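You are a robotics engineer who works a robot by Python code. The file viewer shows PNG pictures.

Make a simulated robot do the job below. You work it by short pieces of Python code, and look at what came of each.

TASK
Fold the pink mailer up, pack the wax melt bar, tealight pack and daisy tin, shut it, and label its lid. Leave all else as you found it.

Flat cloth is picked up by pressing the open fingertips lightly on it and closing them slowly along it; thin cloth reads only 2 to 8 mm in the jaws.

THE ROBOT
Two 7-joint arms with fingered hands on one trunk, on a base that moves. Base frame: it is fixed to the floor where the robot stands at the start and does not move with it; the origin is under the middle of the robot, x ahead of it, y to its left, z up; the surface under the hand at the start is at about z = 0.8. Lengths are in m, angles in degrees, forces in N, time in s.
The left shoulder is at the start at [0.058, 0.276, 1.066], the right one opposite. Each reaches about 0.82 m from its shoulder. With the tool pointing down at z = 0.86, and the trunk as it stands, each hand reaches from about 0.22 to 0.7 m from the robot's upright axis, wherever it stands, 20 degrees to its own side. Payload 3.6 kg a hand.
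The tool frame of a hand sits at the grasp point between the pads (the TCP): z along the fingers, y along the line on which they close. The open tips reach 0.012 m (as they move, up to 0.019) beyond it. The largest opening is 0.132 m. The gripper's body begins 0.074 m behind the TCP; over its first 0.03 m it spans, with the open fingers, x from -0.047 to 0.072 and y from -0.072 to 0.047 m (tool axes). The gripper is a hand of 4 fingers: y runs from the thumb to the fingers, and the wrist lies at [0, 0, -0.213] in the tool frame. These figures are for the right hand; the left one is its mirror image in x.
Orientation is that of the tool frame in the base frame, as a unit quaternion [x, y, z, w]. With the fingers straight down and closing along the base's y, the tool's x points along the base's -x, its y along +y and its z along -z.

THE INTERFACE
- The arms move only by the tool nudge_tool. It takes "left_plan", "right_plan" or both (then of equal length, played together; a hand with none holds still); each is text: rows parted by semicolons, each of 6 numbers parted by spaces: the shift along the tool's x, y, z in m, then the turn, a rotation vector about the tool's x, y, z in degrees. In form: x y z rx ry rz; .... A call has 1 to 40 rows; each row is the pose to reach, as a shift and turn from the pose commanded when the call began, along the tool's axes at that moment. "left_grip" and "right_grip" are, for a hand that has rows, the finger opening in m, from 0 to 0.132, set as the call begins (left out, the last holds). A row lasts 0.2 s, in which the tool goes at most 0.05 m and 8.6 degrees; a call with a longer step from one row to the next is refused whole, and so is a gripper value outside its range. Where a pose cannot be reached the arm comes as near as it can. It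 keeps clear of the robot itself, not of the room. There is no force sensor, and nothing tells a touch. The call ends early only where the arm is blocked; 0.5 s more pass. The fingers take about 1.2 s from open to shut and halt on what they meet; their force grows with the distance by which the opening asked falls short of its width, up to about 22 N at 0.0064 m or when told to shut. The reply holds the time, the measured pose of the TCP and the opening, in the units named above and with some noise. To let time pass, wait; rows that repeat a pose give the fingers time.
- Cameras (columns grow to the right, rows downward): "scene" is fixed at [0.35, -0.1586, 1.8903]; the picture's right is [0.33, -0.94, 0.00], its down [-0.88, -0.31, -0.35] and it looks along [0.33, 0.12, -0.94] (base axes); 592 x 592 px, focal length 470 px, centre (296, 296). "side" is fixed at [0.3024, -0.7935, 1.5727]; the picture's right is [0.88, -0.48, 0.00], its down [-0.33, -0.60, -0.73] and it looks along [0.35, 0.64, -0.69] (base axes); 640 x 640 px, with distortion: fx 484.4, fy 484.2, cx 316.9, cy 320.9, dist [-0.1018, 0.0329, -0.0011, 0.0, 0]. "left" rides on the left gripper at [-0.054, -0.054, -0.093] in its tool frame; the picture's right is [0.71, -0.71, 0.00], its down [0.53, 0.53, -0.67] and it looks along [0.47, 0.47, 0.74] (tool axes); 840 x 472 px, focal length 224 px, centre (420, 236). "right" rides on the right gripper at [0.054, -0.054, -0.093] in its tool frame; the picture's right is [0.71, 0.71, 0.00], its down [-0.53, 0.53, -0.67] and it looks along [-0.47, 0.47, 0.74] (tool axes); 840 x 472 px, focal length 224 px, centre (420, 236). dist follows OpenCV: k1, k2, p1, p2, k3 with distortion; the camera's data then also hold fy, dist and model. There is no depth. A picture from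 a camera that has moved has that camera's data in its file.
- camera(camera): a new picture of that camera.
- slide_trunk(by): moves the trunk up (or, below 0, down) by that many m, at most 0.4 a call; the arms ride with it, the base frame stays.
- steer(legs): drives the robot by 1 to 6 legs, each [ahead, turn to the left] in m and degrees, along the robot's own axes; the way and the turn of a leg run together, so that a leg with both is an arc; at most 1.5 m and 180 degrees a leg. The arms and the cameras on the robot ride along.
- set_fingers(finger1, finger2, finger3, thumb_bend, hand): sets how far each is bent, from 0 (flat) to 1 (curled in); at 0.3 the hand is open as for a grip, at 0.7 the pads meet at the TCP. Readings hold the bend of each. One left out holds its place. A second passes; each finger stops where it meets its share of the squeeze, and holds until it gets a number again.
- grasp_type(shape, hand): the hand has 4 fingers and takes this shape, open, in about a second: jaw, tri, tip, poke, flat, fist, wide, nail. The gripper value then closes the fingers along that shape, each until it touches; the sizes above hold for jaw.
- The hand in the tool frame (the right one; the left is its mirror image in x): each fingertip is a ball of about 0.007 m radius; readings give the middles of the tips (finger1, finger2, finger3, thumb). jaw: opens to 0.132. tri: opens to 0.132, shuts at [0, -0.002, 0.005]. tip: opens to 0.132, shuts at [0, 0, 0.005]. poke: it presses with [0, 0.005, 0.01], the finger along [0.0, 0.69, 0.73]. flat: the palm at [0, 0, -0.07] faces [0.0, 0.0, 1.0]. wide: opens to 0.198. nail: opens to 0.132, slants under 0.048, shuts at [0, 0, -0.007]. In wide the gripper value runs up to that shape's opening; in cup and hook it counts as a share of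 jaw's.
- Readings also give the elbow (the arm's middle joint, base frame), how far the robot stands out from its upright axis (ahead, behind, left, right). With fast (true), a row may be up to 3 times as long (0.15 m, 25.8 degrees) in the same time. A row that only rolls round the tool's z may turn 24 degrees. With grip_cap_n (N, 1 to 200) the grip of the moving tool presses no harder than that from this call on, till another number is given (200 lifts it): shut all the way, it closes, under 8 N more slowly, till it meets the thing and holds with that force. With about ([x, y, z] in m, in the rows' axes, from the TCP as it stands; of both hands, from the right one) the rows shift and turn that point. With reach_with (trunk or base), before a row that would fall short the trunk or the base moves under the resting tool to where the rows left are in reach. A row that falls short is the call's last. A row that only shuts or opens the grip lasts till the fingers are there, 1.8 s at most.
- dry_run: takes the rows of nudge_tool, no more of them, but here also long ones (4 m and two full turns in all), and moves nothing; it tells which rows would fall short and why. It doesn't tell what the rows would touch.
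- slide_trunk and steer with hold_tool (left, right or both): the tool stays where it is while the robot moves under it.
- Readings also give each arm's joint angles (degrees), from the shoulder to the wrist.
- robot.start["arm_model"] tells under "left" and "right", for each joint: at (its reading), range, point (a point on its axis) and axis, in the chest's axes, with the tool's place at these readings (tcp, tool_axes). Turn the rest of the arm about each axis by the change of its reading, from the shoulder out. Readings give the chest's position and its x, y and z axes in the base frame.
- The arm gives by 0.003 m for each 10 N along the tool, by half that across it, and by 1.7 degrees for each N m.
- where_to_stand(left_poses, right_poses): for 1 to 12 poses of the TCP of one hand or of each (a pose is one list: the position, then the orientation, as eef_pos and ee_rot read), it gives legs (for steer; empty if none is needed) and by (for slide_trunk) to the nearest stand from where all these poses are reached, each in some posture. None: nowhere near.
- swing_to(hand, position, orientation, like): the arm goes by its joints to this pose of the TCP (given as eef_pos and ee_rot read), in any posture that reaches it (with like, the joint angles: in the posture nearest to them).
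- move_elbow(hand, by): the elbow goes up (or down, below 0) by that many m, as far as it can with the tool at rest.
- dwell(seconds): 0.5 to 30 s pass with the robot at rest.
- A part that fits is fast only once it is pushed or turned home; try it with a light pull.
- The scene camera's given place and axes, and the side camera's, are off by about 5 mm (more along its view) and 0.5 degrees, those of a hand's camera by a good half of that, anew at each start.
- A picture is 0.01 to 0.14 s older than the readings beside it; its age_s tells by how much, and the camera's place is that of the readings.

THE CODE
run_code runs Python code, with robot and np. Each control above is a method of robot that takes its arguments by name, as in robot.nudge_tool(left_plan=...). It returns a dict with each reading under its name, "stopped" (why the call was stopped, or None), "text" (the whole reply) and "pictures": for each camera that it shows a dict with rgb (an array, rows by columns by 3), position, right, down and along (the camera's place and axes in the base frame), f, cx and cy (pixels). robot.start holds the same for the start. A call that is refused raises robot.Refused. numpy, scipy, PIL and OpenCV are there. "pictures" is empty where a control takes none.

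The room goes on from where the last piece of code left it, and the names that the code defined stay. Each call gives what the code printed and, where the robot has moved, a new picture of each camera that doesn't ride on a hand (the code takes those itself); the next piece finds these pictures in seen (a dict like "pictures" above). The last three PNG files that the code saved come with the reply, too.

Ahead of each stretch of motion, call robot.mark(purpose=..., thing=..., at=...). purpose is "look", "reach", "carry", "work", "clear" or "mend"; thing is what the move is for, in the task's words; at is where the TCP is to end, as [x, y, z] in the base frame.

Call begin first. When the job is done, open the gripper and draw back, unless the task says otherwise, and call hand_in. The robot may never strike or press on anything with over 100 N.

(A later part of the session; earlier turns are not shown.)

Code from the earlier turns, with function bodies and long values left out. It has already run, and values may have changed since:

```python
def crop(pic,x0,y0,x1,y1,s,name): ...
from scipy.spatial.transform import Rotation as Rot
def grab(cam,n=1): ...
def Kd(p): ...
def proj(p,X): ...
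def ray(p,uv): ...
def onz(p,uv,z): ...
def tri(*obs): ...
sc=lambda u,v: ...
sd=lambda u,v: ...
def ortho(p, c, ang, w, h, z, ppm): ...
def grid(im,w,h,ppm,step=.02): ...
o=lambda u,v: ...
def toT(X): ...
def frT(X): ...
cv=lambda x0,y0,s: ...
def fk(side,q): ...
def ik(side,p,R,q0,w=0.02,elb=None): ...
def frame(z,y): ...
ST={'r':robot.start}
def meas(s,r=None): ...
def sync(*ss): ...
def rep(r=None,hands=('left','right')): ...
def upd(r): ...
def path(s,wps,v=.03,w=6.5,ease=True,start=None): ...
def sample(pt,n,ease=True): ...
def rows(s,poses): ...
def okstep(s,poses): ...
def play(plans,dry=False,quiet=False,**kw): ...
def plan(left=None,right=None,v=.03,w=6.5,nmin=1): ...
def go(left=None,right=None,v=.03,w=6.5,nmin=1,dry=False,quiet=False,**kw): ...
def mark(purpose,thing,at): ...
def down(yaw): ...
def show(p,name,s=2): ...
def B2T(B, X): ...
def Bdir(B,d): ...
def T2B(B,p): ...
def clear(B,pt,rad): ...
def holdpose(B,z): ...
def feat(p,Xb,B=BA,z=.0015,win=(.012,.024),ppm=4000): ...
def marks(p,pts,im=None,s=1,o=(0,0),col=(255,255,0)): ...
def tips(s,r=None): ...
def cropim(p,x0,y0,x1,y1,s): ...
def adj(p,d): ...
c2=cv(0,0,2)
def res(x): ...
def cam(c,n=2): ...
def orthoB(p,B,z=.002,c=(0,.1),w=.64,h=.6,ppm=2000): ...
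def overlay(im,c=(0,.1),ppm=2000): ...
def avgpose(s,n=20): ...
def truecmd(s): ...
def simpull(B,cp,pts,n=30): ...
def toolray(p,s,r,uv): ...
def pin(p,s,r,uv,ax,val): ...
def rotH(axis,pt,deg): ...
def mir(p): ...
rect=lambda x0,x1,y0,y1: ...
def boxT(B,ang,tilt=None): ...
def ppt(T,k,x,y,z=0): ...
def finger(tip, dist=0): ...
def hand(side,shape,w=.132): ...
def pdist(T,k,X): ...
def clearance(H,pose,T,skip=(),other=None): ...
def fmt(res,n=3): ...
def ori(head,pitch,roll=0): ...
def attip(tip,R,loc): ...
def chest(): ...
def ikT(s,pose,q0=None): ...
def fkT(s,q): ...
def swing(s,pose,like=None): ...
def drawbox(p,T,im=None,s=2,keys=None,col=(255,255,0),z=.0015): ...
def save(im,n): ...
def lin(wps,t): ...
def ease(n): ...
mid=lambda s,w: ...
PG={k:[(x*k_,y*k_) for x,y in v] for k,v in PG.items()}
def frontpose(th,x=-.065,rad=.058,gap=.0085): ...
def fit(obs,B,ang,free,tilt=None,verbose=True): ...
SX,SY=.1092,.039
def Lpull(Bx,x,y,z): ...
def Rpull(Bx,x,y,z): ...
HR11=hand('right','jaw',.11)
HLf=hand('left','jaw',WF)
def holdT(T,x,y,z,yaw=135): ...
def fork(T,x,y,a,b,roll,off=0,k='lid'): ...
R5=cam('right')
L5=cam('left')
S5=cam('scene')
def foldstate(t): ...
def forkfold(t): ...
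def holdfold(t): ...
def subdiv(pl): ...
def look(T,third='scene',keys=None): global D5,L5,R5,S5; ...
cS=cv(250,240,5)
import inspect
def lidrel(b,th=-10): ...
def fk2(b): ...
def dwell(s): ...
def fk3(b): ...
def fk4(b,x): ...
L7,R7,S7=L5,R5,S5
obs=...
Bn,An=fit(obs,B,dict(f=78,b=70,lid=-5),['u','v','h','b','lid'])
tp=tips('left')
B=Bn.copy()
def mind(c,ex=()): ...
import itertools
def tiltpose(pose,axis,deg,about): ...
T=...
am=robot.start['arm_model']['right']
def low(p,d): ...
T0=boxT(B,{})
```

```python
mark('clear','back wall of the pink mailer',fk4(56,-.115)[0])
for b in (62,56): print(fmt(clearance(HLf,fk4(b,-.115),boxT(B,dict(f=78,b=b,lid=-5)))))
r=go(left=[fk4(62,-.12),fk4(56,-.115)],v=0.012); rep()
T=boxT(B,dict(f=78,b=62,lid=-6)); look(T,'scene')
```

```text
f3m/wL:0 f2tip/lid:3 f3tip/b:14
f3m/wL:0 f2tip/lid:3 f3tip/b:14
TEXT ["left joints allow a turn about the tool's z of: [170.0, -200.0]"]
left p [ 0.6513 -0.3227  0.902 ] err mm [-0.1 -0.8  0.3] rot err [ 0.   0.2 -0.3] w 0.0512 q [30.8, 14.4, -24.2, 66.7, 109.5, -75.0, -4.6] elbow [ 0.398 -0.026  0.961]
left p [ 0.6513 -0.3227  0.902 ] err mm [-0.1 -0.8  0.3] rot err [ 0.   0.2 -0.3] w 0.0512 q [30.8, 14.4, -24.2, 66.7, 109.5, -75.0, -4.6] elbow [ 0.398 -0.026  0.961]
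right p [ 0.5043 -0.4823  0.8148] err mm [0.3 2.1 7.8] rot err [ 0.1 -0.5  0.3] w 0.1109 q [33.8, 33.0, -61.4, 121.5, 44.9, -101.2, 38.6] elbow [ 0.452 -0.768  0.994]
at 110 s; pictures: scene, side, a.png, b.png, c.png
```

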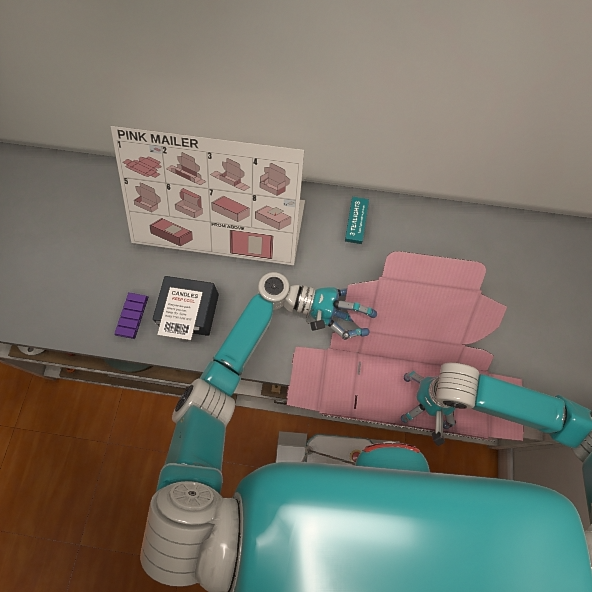

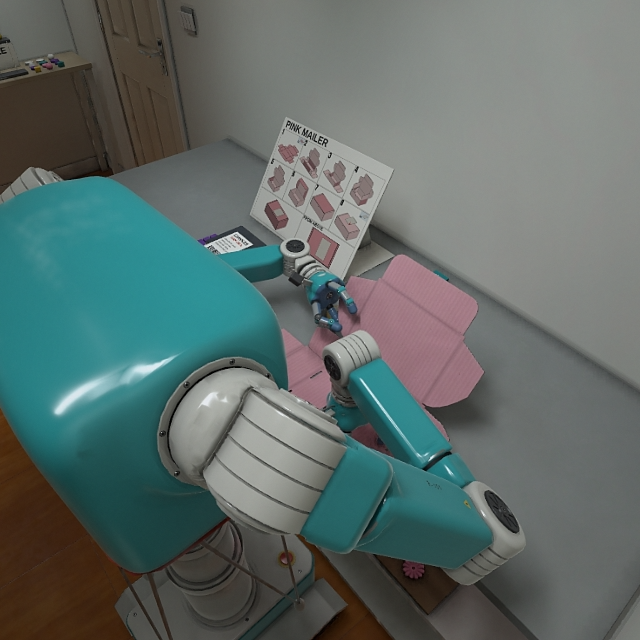

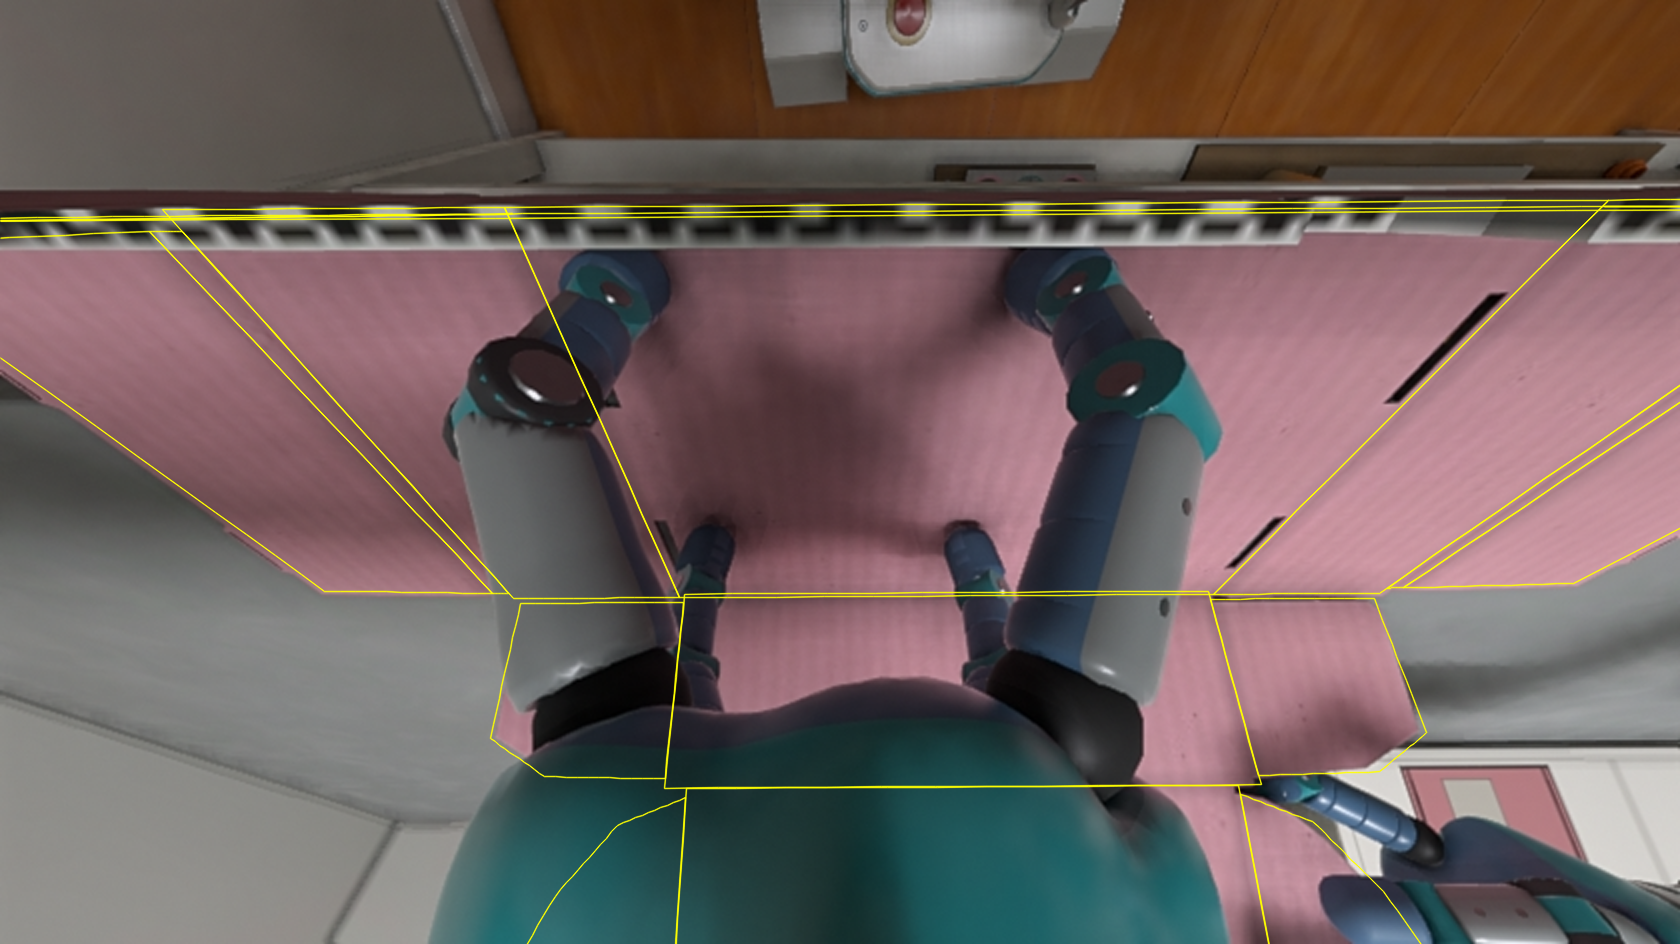

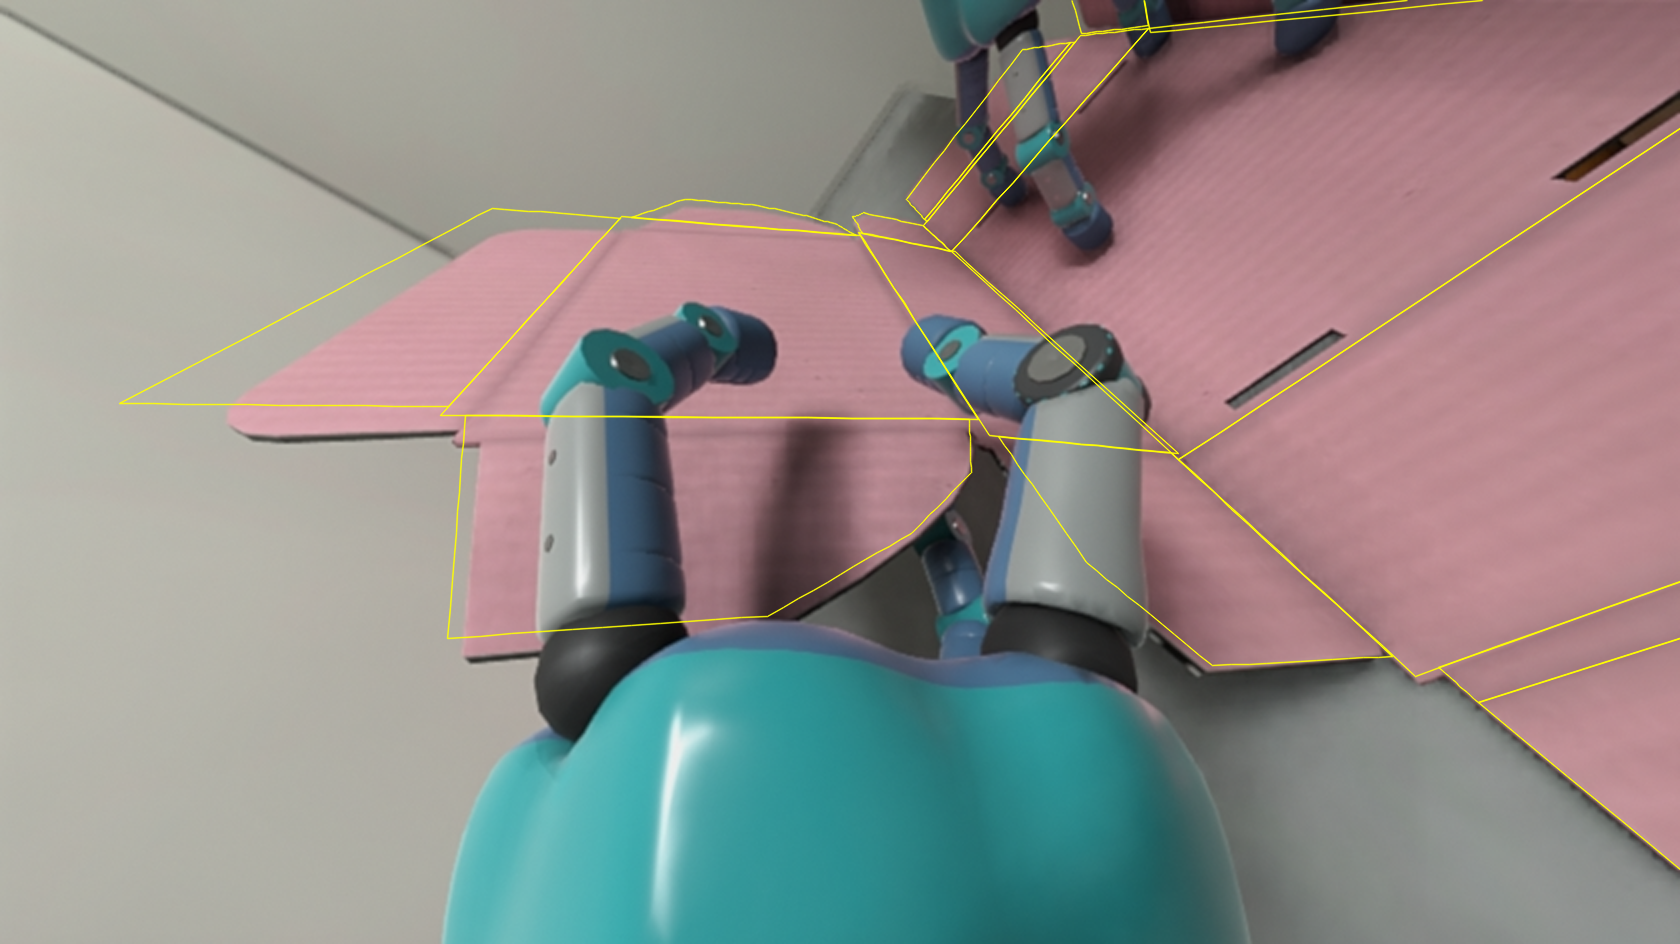

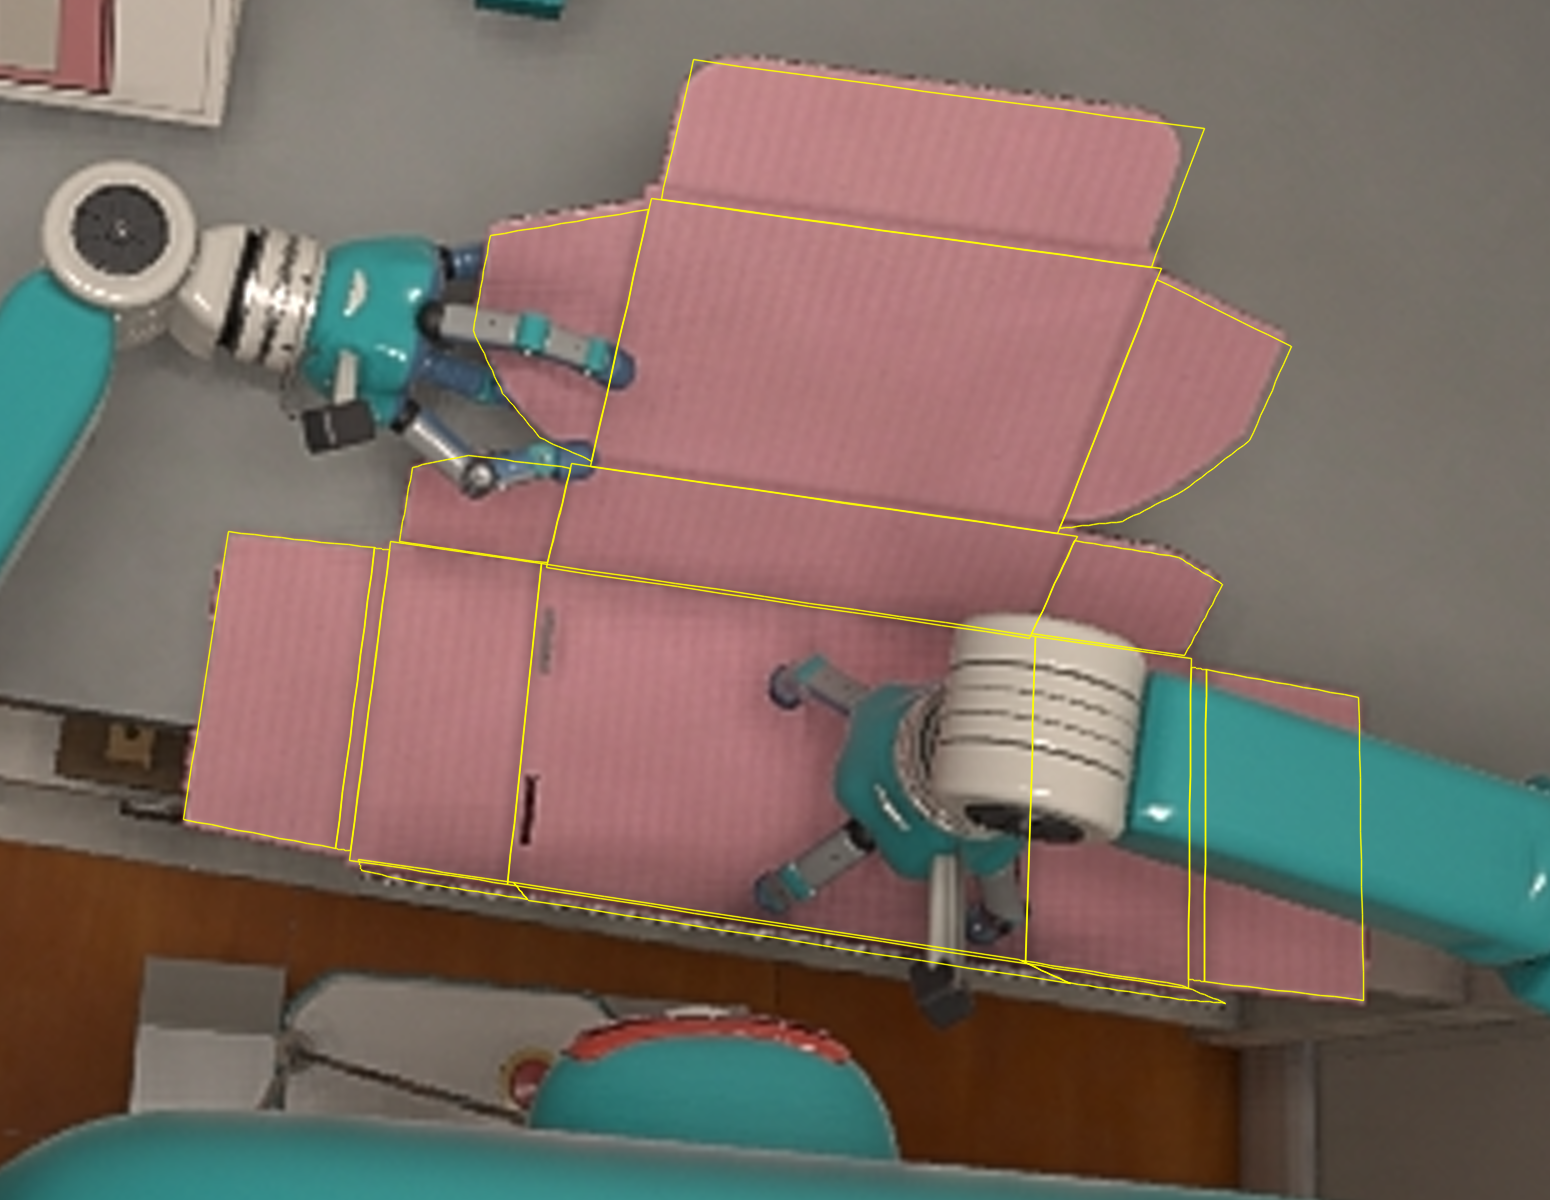

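```python
ANG=dict(f=78,b=60.5,lid=-7)
T=boxT(B,ANG); T0=boxT(B,{})
HR10=hand('right','jaw',0.10)
wp=[holdT(T0,.047,-.017,.022),holdT(T0,.10,0,.032),holdT(T0,.20,.018,.028)]
for p in wp: print(fmt(clearance(HR11,p,T)))
mark('reach','right side wall of the pink mailer',holdT(T0,.238,.02,.005)[0])
r=go(right=wp,v=0.03,right_grip=0.10); rep()
```

```text
f1tip/base:7 thtip/f:8 f2tip/table:10
f1tip/base:17 f3tip/oR:17 f2tip/table:20
f2tip/eBR:13 f1tip/oR:13 f3tip/iR:13
TEXT ["right joints allow a turn about the tool's z of: [170.0, -210.0]"]
right p [ 0.5377 -0.6376  0.829 ] err mm [-1.1 -0.4  1. ] rot err [ 0.2  0.  -0.1] w 0.0971 q [26.2, 60.7, -49.8, 125.8, 56.8, -87.6, 20.9] elbow [ 0.396 -0.89   1.071]
left p [ 0.6525 -0.3239  0.9011] err mm [ 1.1 -2.  -0.6] rot err [0.  0.1 0. ] w 0.0512 q [30.6, 14.5, -24.2, 66.9, 109.4, -74.9, -4.6] elbow [ 0.397 -0.019  0.961]
right p [ 0.5377 -0.6376  0.829 ] err mm [-1.1 -0.4  1. ] rot err [ 0.2  0.  -0.1] w 0.0971 q [26.2, 60.7, -49.8, 125.8, 56.8, -87.6, 20.9] elbow [ 0.396 -0.89   1.071]
at 111 s; pictures: scene, side
```

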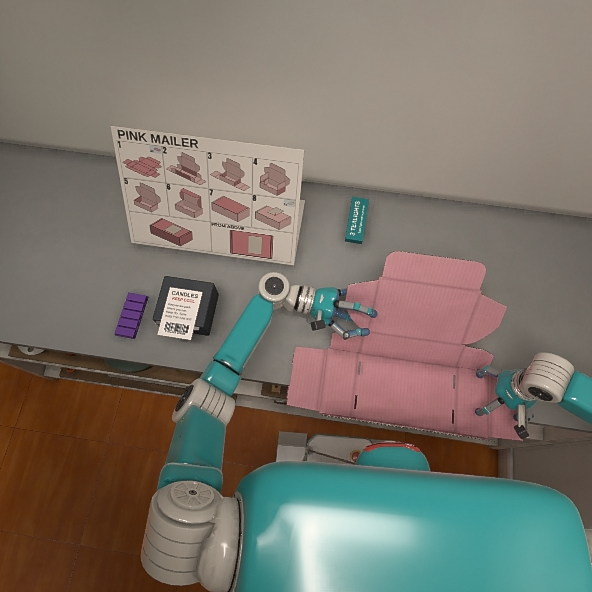

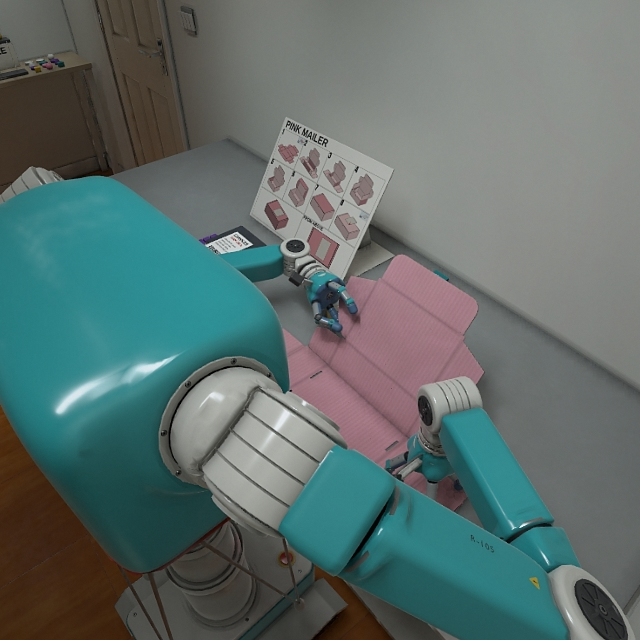

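```python
r=robot.move_elbow(hand='right',by=-0.07); upd(r); rep()
print(r['text'][:300])
```

```text
left p [ 0.6525 -0.3241  0.901 ] err mm [ 1.  -2.2 -0.7] rot err [-0.   0.2 -0.1] w 0.0512 q [30.6, 14.4, -24.2, 66.9, 109.4, -74.9, -4.6] elbow [ 0.397 -0.019  0.961]
right p [ 0.5373 -0.6379  0.8279] err mm [-1.6 -0.7 -0.1] rot err [0.1 0.1 0.2] w 0.0971 q [13.9, 48.5, -32.5, 125.1, 48.9, -101.2, 10.1] elbow [ 0.358 -0.863  1.007]
clock: 112.5
left_eef_pos: [0.7006, -0.1998, 0.901]
left_ee_rot: [0.522, 0.53, -0.43, 0.512]
left_gripper_width: 0.0512
left_shape: jaw
left_bend: [0.55, 0.55, 0.55, 0.54]
left_fingertips: [[-0.0311, 0.0001, 0.005], [0.0004, 0.0321, 0.0044], [0.0321, 0.0001, 0.0049], [-0.0006, -0.0326, 0.0052]]
left
at 113 s; pictures: scene, side
```

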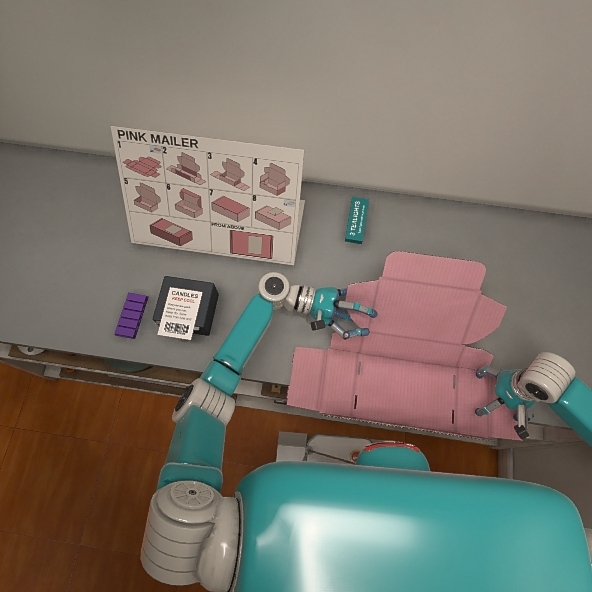

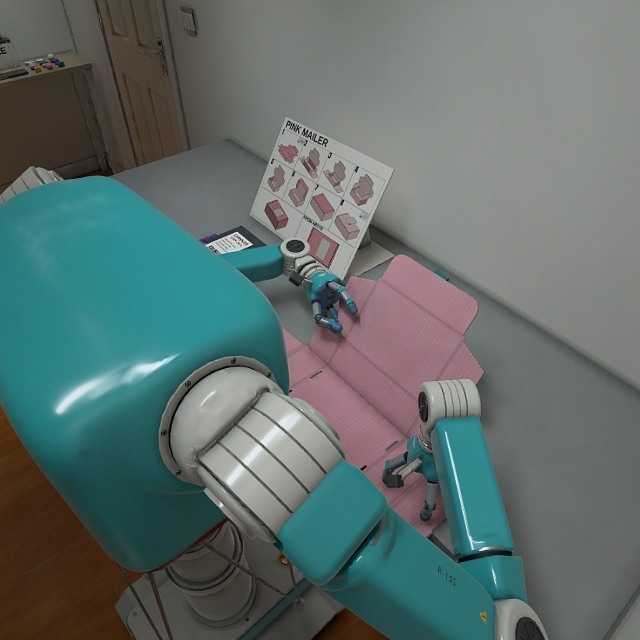

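```python
pH=holdT(T0,.238,.02,.005); pH=tiltpose(pH,Bdir(B,[0,1,0]) if False else T0['base'][:3,1],-2.5,pH[0])
print('wrist dv',(pH[0]-0.213*pH[1][:,2])-pH[0])
pA=(pH[0]+[0,0,.017],pH[1])
for b in (80,95,105,115,125,137): print(b,fmt(clearance(HR10,(pH[0]+[0,0,.011],pH[1]),boxT(B,dict(f=78,b=b,lid=0)))), [ (round(x[0]),x[1],x[2]) for x in clearance(HR10,(pH[0]+[0,0,.011],pH[1]),boxT(B,dict(f=78,b=b,lid=0))) if x[2] in('eBR','wR','tuck')])
r=go(right=[pA,pH],v=0.015); rep()
def forkb(b,a,bb,lag,x=-.105,lid=0):
    T=boxT(B,dict(f=78,b=b,lid=lid))
    for off in np.arange(-0.005,0.03,0.0005):
        p=fork(T,x,.183,a,bb,-135+lag,off=off)
        c=clearance(HLf,p,T)
        if min(z[0] for z in c if z[2] in('lid','wL') and z[1][:2] in('f2','f3'))<-0.5: break
    return p,c,off
for b,a,bb,lag in [(100,0,-8,0),(120,-6,-12,5),(137,-12,-16,8),(137,-10,-20,8),(137,-12,-24,8),(137,-15,-16,8),(137,-8,-16,12)]:
    p,c,off=forkb(b,a,bb,lag); T=boxT(B,dict(f=78,b=b))
    print(b,a,bb,lag,round(off,4),[(round(x[0]),x[1],x[2]) for x in c[:6]])
    nm,P,rr=HLf
    Q=(np.linalg.inv(T['lid'])@np.c_[P@p[1].T+p[0],np.ones(len(P))].T).T
    print('    ',{n:Q[i,:3].round(3).tolist() for i,n in enumerate(nm) if n.endswith('tip')})
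```

```text
wrist dv [-0.      0.0093  0.2128]
80 f1tip/iR:-1 f1tip/sR:1 f1tip/table:2 [(10, 'f2p', 'eBR'), (54, 'wrist', 'wR'), (97, 'wrist', 'tuck')]
95 f1tip/iR:-1 f2p/eBR:-0 f1tip/sR:1 [(0, 'f2p', 'eBR'), (22, 'wrist', 'wR'), (72, 'wrist', 'tuck')]
105 f1tip/iR:-1 f2p/eBR:0 f1tip/sR:1 [(0, 'f2p', 'eBR'), (17, 'wrist', 'wR'), (67, 'wrist', 'tuck')]
115 f1tip/iR:-1 f1tip/sR:1 f1tip/table:2 [(4, 'f2m', 'eBR'), (19, 'palm', 'wR'), (76, 'wrist', 'tuck')]
125 f1tip/iR:-1 f1tip/sR:1 f1tip/table:2 [(6, 'f2m', 'eBR'), (23, 'palm', 'wR'), (93, 'wrist', 'tuck')]
137 f1tip/iR:-1 f1tip/sR:1 f1tip/table:2 [(7, 'f2d', 'eBR'), (30, 'f1p', 'wR'), (119, 'cam', 'tuck')]
TEXT ["right joints allow a turn about the tool's z of: [190.0, -200.0]"]
right p [ 0.542  -0.6755  0.8149] err mm [ 1.  -0.3  9.9] rot err [1.3 0.1 0.5] w 0.097 q [11.0, 52.9, -30.7, 122.2, 49.5, -96.5, 5.0] elbow [ 0.342 -0.879  1.02 ]
left p [ 0.6507 -0.3217  0.9012] err mm [-0.7  0.2 -0.5] rot err [-0.1  0.1  0.1] w 0.0512 q [30.6, 14.4, -24.2, 66.8, 109.4, -74.9, -4.7] elbow [ 0.394 -0.023  0.963]
right p [ 0.542  -0.6755  0.8149] err mm [ 1.  -0.3  9.9] rot err [1.3 0.1 0.5] w 0.097 q [11.0, 52.9, -30.7, 122.2, 49.5, -96.5, 5.0] elbow [ 0.342 -0.879  1.02 ]
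Traceback (most recent call last):
  File "code72", line 14, in <module>
    p,c,off=forkb(b,a,bb,lag); T=boxT(B,dict(f=78,b=b))
            ~~~~~^^^^^^^^^^^^
  File "code72", line 11, in forkb
    if min(z[0] for z in c if z[2] in('lid','wL') and z[1][:2] in('f2','f3'))<-0.5: break
       ~~~^^^^^^^^^^^^^^^^^^^^^^^^^^^^^^^^^^^^^^^^^^^^^^^^^^^^^^^^^^^^^^^^^^^
ValueError: min() iterable argument is empty
at 114 s; pictures: scene, side
```

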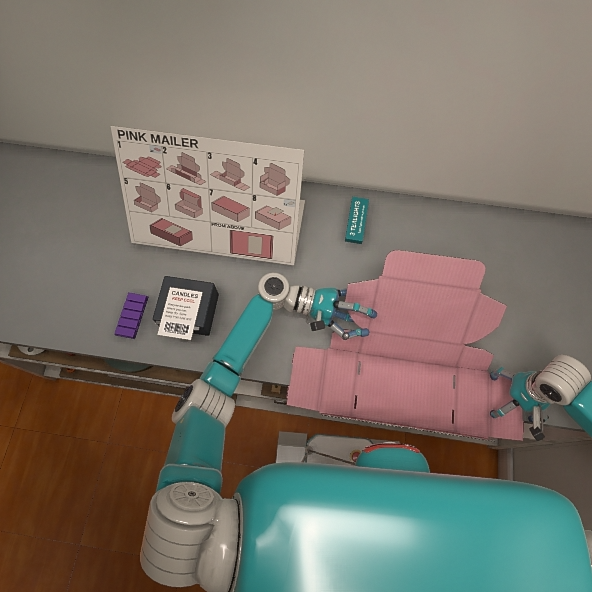

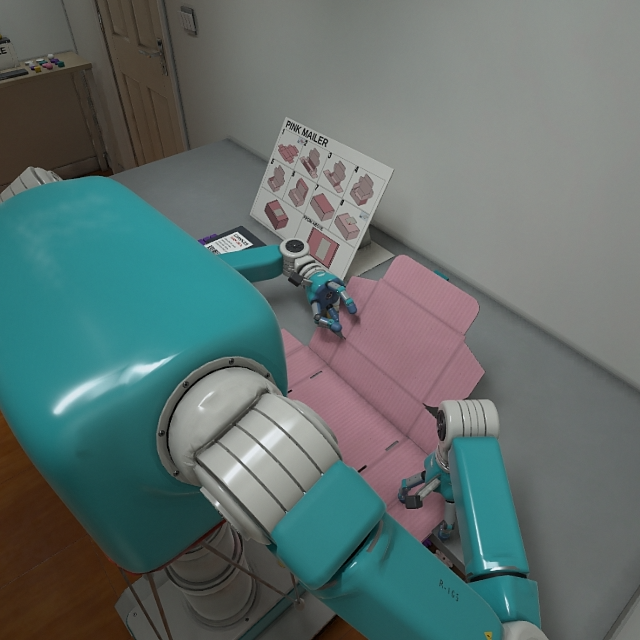

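```python
from matplotlib.path import Path as MP
def inpan(k,Q): return MP(PG[k]).contains_points(Q[:,:2])
def locp(H,p,T,k):
    nm,P,rr=H
    return (np.linalg.inv(T[k])@np.c_[P@p[1].T+p[0],np.ones(len(P))].T).T[:,:3]
def forkb(b,a,bb,lag,x=-.105,lid=0):
    T=boxT(B,dict(f=78,b=b,lid=lid))
    p=fork(T,x,.183,a,bb,-135+lag,off=0); nm,P,rr=HLf; nm=np.array(nm); rr=np.array(rr)
    Q=locp(HLf,p,T,'lid'); m=(inpan('lid',Q)|inpan('wL',Q))&np.array([n[:2] in('f2','f3') for n in nm])
    i=np.argmax(np.where(m,Q[:,2]+rr,-9)); off=-0.001-(Q[i,2]+rr[i])
    p=fork(T,x,.183,a,bb,-135+lag,off=off)
    return p,clearance(HLf,p,T),off,nm[i]
for b,a,bb,lag in [(100,0,-8,0),(120,-6,-12,5),(137,-12,-16,8),(137,-10,-20,8),(137,-12,-24,8),(137,-15,-16,8),(137,-8,-16,12),(137,-8,-16,-12),(137,-8,-24,-8)]:
    p,c,off,n0=forkb(b,a,bb,lag); T=boxT(B,dict(f=78,b=b))
    print(b,a,bb,lag,round(off,4),n0,[(round(x[0]),x[1],x[2]) for x in c[:6]])
    Q=locp(HLf,p,T,'lid')
    print('    ',{n:Q[i,:3].round(3).tolist() for i,n in enumerate(HLf[0]) if n.endswith('tip')})
H97=hand('right','jaw',0.097)
for b in (90,95,100,105,110): print(b,[ (round(x[0]),x[1],x[2]) for x in clearance(H97,meas('right'),boxT(B,dict(f=78,b=b,lid=0))) if x[2] in('eBR',)])
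look(boxT(B,ANG),'scene')
```

```text
Traceback (most recent call last):
  File "code73", line 1, in <module>
    from matplotlib.path import Path as MP
ModuleNotFoundError: No module named 'matplotlib'
at 114 s; pictures: none, as the robot has not moved
```

```python
import cv2
def inpan(k,Q):
    c=(np.array(PG[k])*1000).astype(np.float32)
    return np.array([cv2.pointPolygonTest(c,(float(q[0]*1000),float(q[1]*1000)),False)>=0 for q in Q])
def locp(H,p,T,k):
    nm,P,rr=H
    return (np.linalg.inv(T[k])@np.c_[P@p[1].T+p[0],np.ones(len(P))].T).T[:,:3]
def forkb(b,a,bb,lag,x=-.105,lid=0):
    T=boxT(B,dict(f=78,b=b,lid=lid))
    p=fork(T,x,.183,a,bb,-135+lag,off=0); nm,P,rr=HLf; nm=np.array(nm); rr=np.array(rr)
    Q=locp(HLf,p,T,'lid'); m=(inpan('lid',Q)|inpan('wL',Q))&np.array([n[:2] in('f2','f3') for n in nm])
    i=np.argmax(np.where(m,Q[:,2]+rr,-9)); off=-0.001-(Q[i,2]+rr[i])
    p=fork(T,x,.183,a,bb,-135+lag,off=off)
    return p,clearance(HLf,p,T),off,nm[i]
for b,a,bb,lag in [(100,0,-8,0),(120,-6,-12,5),(137,-12,-16,8),(137,-10,-20,8),(137,-12,-24,8),(137,-15,-16,8),(137,-8,-16,12),(137,-8,-16,-12),(137,-8,-24,-8)]:
    p,c,off,n0=forkb(b,a,bb,lag); T=boxT(B,dict(f=78,b=b))
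    print(b,a,bb,lag,round(off,4),n0,[(round(x[0]),x[1],x[2]) for x in c[:6]])
    Q=locp(HLf,p,T,'lid')
    print('    ',{str(n):Q[i,:3].round(3).tolist() for i,n in enumerate(HLf[0]) if n.endswith('tip')})
H97=hand('right','jaw',0.097)
for b in (90,95,100,105,110): print(b,[ (round(x[0]),x[1],x[2]) for x in clearance(H97,meas('right'),boxT(B,dict(f=78,b=b,lid=0))) if x[2] in('eBR',)])
look(boxT(B,ANG),'scene')
```

```text
100 0 -8 0 0.0121 f3m [(1, 'f2m', 'wL'), (2, 'f2d', 'lid'), (10, 'f3tip', 'b'), (13, 'f3m', 'eBL'), (51, 'cam', 'eFL'), (59, 'thp', 'oL')]
     {'f1tip': [-0.097, 0.205, 0.036], 'f2tip': [-0.097, 0.205, -0.009], 'f3tip': [-0.103, 0.16, -0.009], 'thtip': [-0.103, 0.16, 0.036]}
120 -6 -12 5 0.0104 f2tip [(1, 'f2tip', 'lid'), (2, 'f2m', 'wL'), (13, 'f3tip', 'b'), (17, 'f3d', 'eBL'), (23, 'cam', 'eFL'), (39, 'thp', 'oL')]
     {'f1tip': [-0.098, 0.203, 0.037], 'f2tip': [-0.093, 0.205, -0.008], 'f3tip': [-0.102, 0.161, -0.012], 'thtip': [-0.107, 0.158, 0.033]}
137 -12 -16 8 0.0083 f2tip [(0, 'palm', 'wL'), (1, 'f2tip', 'lid'), (15, 'f3tip', 'b'), (16, 'f1p', 'eFL'), (18, 'cam', 'iL'), (20, 'f3d', 'eBL')]
     {'f1tip': [-0.1, 0.202, 0.036], 'f2tip': [-0.089, 0.205, -0.008], 'f3tip': [-0.1, 0.162, -0.014], 'thtip': [-0.111, 0.158, 0.03]}
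137 -10 -20 8 0.0086 f2tip [(-4, 'palm', 'wL'), (1, 'f2tip', 'lid'), (13, 'f1p', 'eFL'), (15, 'f3tip', 'b'), (19, 'f3tip', 'eBL'), (21, 'f1p', 'f')]
     {'f1tip': [-0.098, 0.201, 0.036], 'f2tip': [-0.088, 0.204, -0.008], 'f3tip': [-0.103, 0.162, -0.014], 'thtip': [-0.112, 0.158, 0.03]}
137 -12 -24 8 0.0083 f2tip [(-7, 'palm', 'wL'), (1, 'f2tip', 'lid'), (14, 'f1p', 'eFL'), (14, 'f3tip', 'b'), (18, 'f3tip', 'eBL'), (20, 'f1p', 'f')]
     {'f1tip': [-0.098, 0.201, 0.036], 'f2tip': [-0.086, 0.203, -0.008], 'f3tip': [-0.104, 0.161, -0.014], 'thtip': [-0.115, 0.159, 0.03]}
137 -15 -16 8 0.0078 f2tip [(1, 'f2tip', 'lid'), (2, 'palm', 'wL'), (14, 'f3tip', 'b'), (18, 'f1p', 'eFL'), (20, 'f3d', 'eBL'), (24, 'cam', 'iL')]
     {'f1tip': [-0.101, 0.202, 0.035], 'f2tip': [-0.089, 0.205, -0.008], 'f3tip': [-0.099, 0.161, -0.014], 'thtip': [-0.112, 0.158, 0.029]}
137 -8 -16 12 0.0071 f2tip [(0, 'palm', 'wL'), (1, 'f2tip', 'lid'), (10, 'cam', 'iL'), (14, 'f1p', 'eFL'), (18, 'f3tip', 'b'), (19, 'cam', 'sL')]
     {'f1tip': [-0.099, 0.199, 0.036], 'f2tip': [-0.091, 0.207, -0.008], 'f3tip': [-0.101, 0.164, -0.017], 'thtip': [-0.11, 0.157, 0.027]}
137 -8 -16 -12 0.0071 f3tip [(1, 'f3tip', 'wL'), (1, 'f3tip', 'lid'), (6, 'f3tip', 'b'), (7, 'cam', 'eFL'), (10, 'f3tip', 'eBL'), (22, 'thp', 'oL')]
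     {'f1tip': [-0.095, 0.208, 0.027], 'f2tip': [-0.092, 0.197, -0.017], 'f3tip': [-0.105, 0.155, -0.008], 'thtip': [-0.109, 0.166, 0.036]}
137 -8 -24 -8 0.0089 f3tip [(-7, 'palm', 'wL'), (2, 'f3tip', 'lid'), (6, 'cam', 'eFL'), (7, 'f3tip', 'b'), (10, 'f3tip', 'eBL'), (19, 'f1p', 'f')]
     {'f1tip': [-0.093, 0.205, 0.03], 'f2tip': [-0.089, 0.197, -0.014], 'f3tip': [-0.108, 0.157, -0.008], 'thtip': [-0.112, 0.165, 0.036]}
90 [(3, 'f2p', 'eBR')]
95 [(0, 'f2p', 'eBR')]
100 [(0, 'f2p', 'eBR')]
105 [(2, 'f2p', 'eBR')]
110 [(3, 'f2m', 'eBR')]
at 114 s; pictures: a.png, b.png, c.png
```

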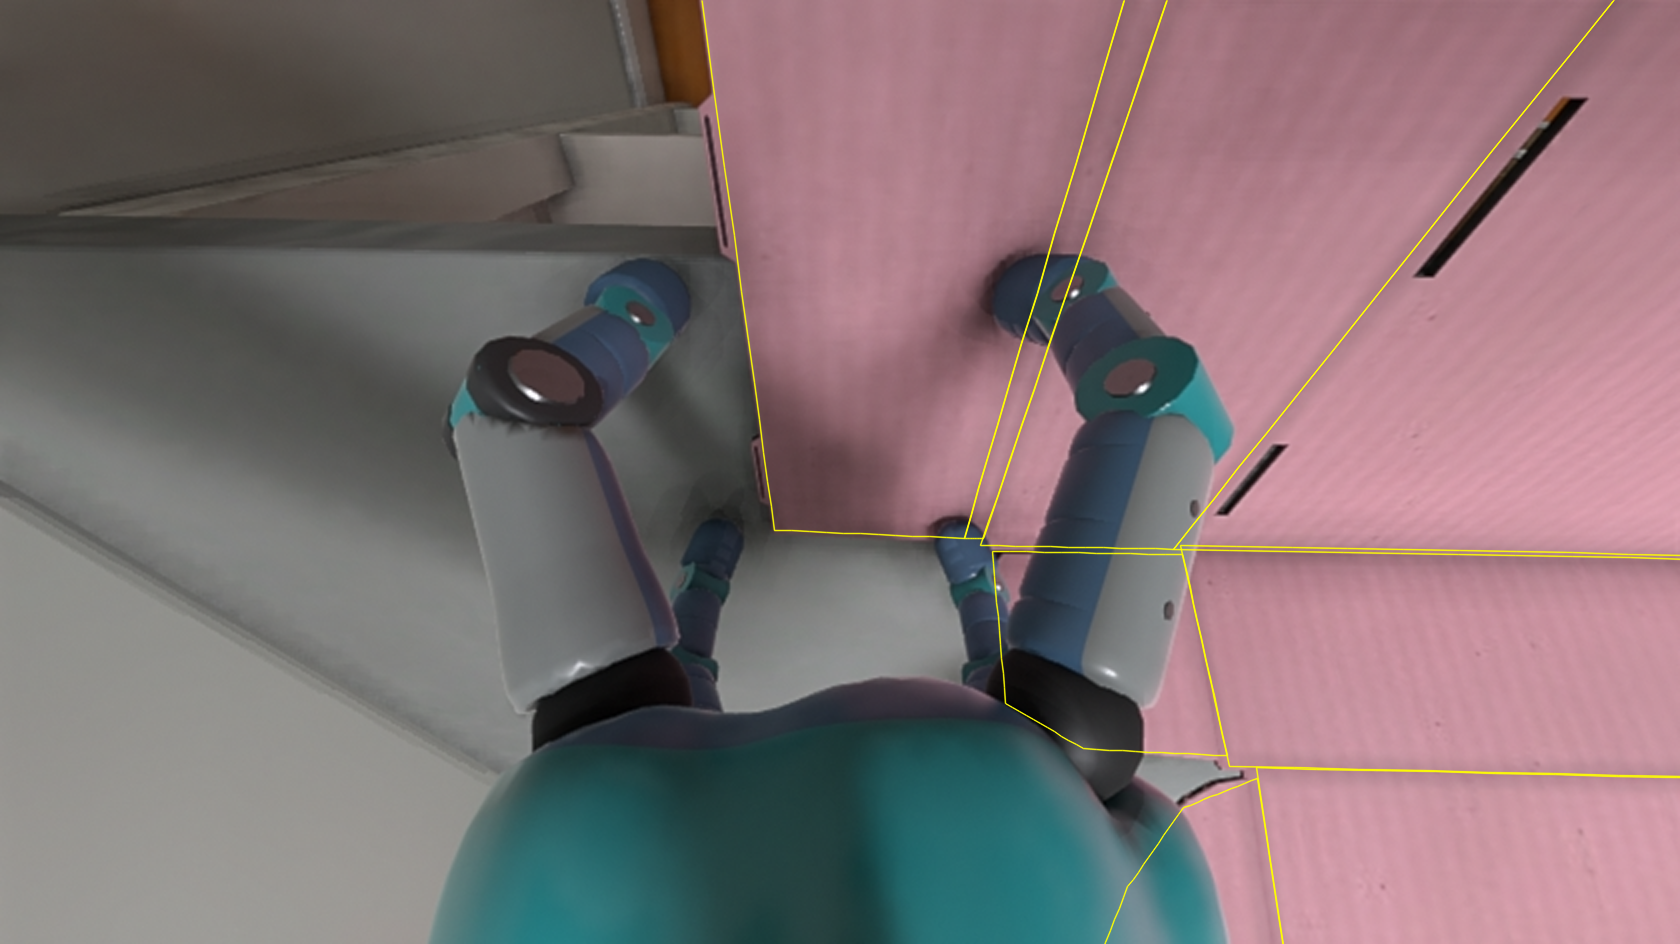

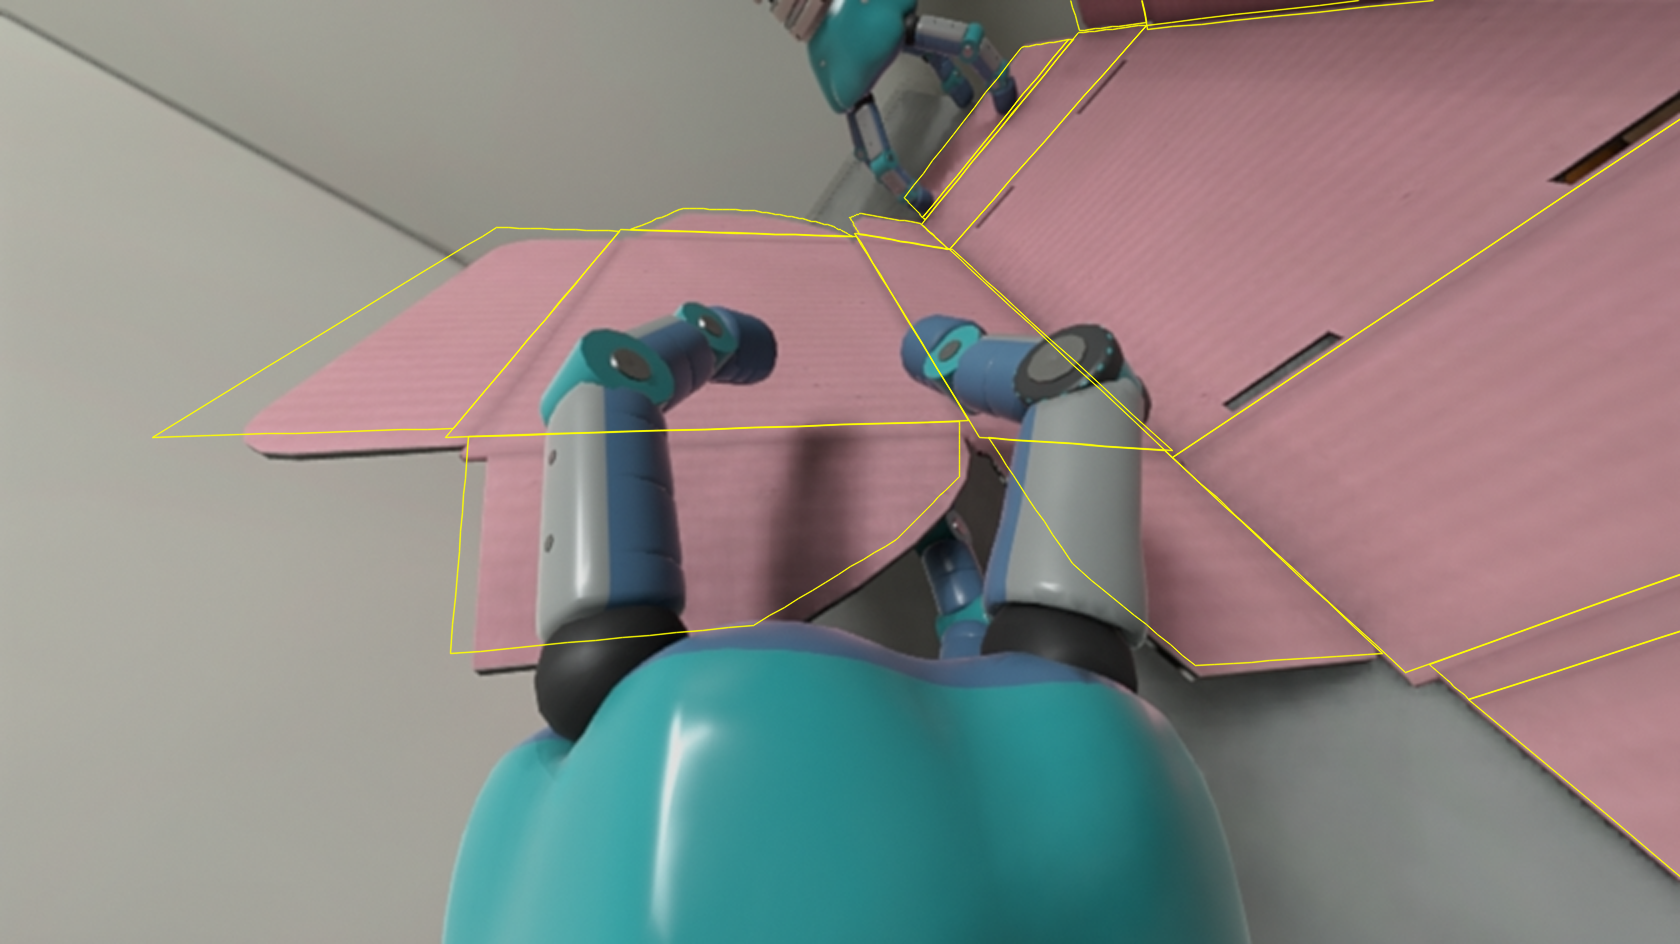

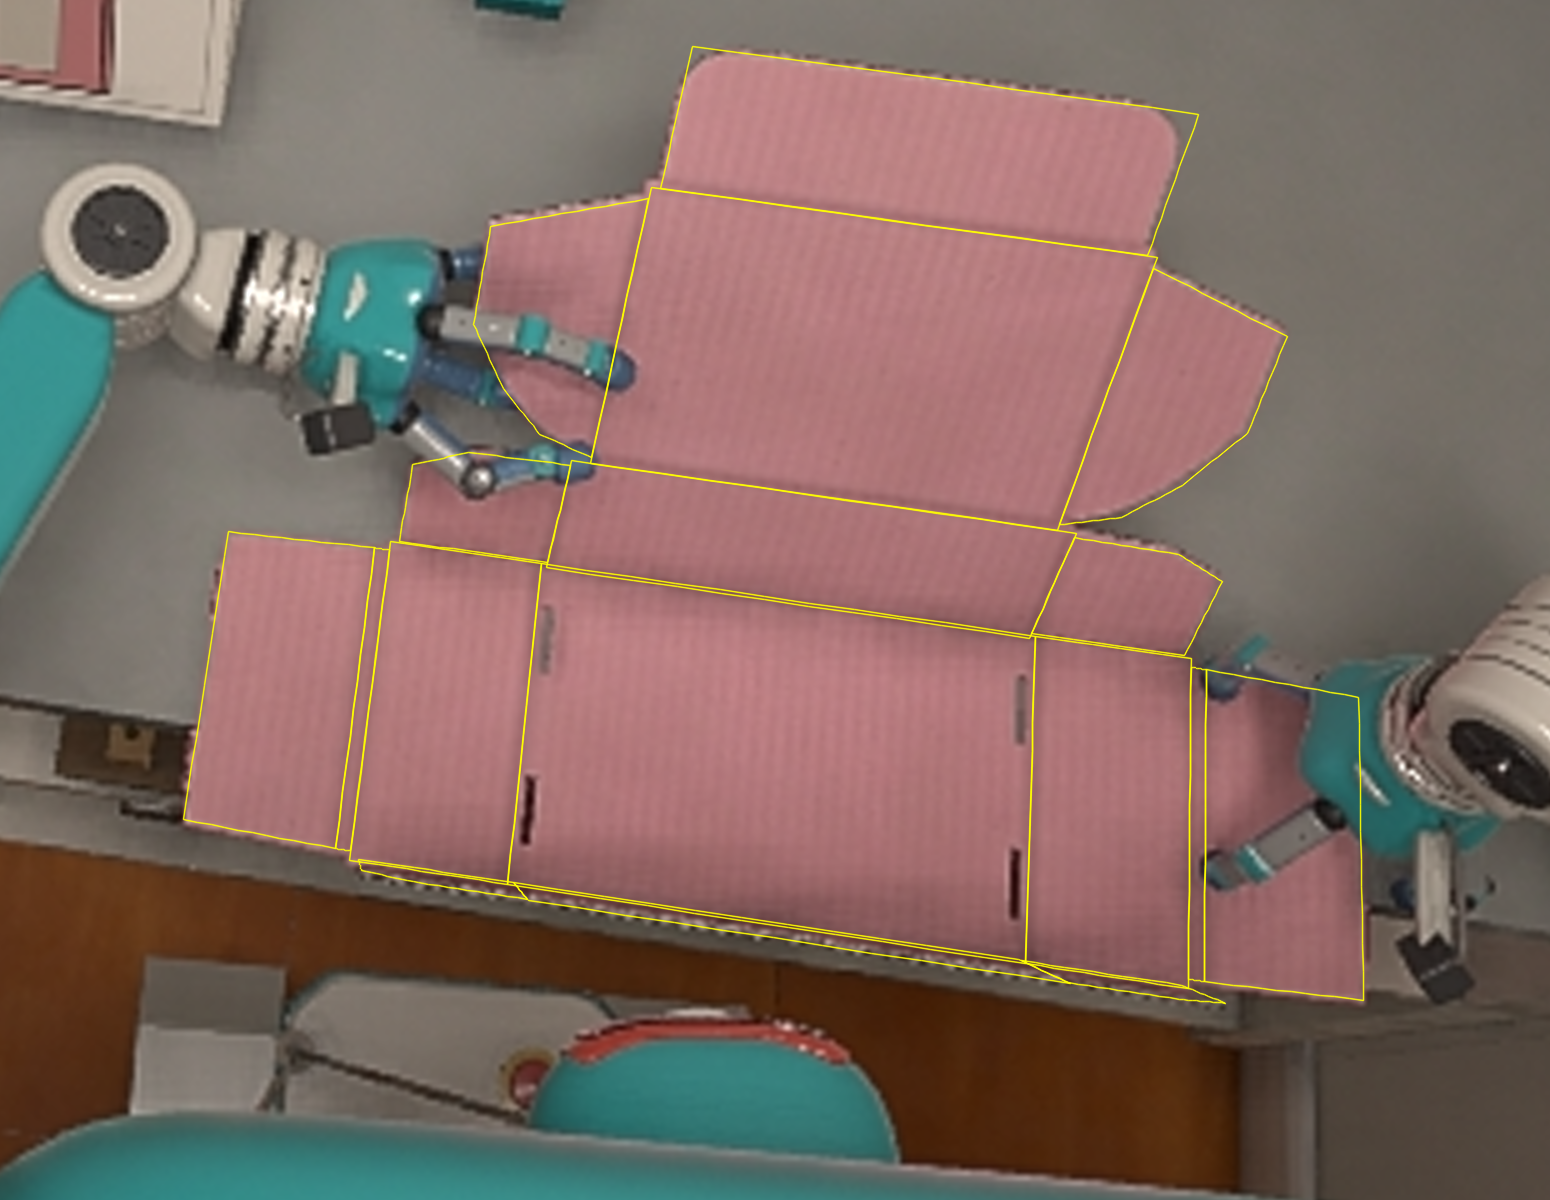

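```python
def fo(b):
    t=np.clip((b-95)/42,0,1)
    return forkb(b,-15*t,-8-6*t,-2*t,lid=np.interp(b,[60,110],[-6,0]))
for b in (62,80,100,112,125,137):
    p,c,off,n0=fo(b); print(b,n0,[(round(x[0]),str(x[1]),x[2]) for x in c[:6]])
mark('work','back wall of the pink mailer',fo(137)[0][0])
r=go(left=[fo(b)[0] for b in (62,72,84,96,108,116)],v=0.018); rep()
look(boxT(B,dict(f=78,b=116,lid=0)),'scene')
```

```text
62 f3m [(1, 'f3m', 'wL'), (2, 'f3tip', 'lid'), (10, 'f3tip', 'b'), (13, 'f3m', 'eBL'), (45, 'f3p', 'tin'), (49, 'f3p', 'table')]
80 f2m [(1, 'f2m', 'wL'), (2, 'f2d', 'lid'), (10, 'f3tip', 'b'), (13, 'f3m', 'eBL'), (65, 'f3p', 'table'), (69, 'f3p', 'tin')]
100 f3m [(1, 'f3m', 'wL'), (2, 'f3tip', 'lid'), (10, 'f3tip', 'b'), (13, 'f3d', 'eBL'), (58, 'cam', 'eFL'), (61, 'thp', 'oL')]
112 f3tip [(1, 'f3tip', 'lid'), (1, 'f3tip', 'wL'), (9, 'f3tip', 'b'), (13, 'f3d', 'eBL'), (37, 'cam', 'eFL'), (49, 'thp', 'oL')]
125 f3tip [(1, 'f3tip', 'lid'), (1, 'f3tip', 'wL'), (8, 'f3tip', 'b'), (13, 'f3d', 'eBL'), (24, 'cam', 'eFL'), (35, 'thp', 'oL')]
137 f3tip [(1, 'f3tip', 'lid'), (2, 'f3tip', 'wL'), (8, 'f3tip', 'b'), (13, 'f3d', 'eBL'), (19, 'f1p', 'eFL'), (22, 'thp', 'oL')]
TEXT ["left joints allow a turn about the tool's z of: [120.0, -260.0]"]
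left p [ 0.5361 -0.3318  0.8946] err mm [0.6 0.5 0.3] rot err [-0.1  0.1  0.3] w 0.051 q [10.5, 19.8, -28.2, 101.5, 93.1, -65.3, -51.7] elbow [0.288 0.009 0.92 ]
left p [ 0.5361 -0.3318  0.8946] err mm [0.6 0.5 0.3] rot err [-0.1  0.1  0.3] w 0.051 q [10.5, 19.8, -28.2, 101.5, 93.1, -65.3, -51.7] elbow [0.288 0.009 0.92 ]
right p [ 0.5416 -0.6753  0.8168] err mm [ 0.6 -0.1 11.8] rot err [ 1.9 -0.1  0.4] w 0.1002 q [10.8, 53.0, -30.3, 122.3, 49.9, -96.2, 4.9] elbow [ 0.343 -0.882  1.018]
at 117 s; pictures: scene, side, a.png, b.png, c.png
```

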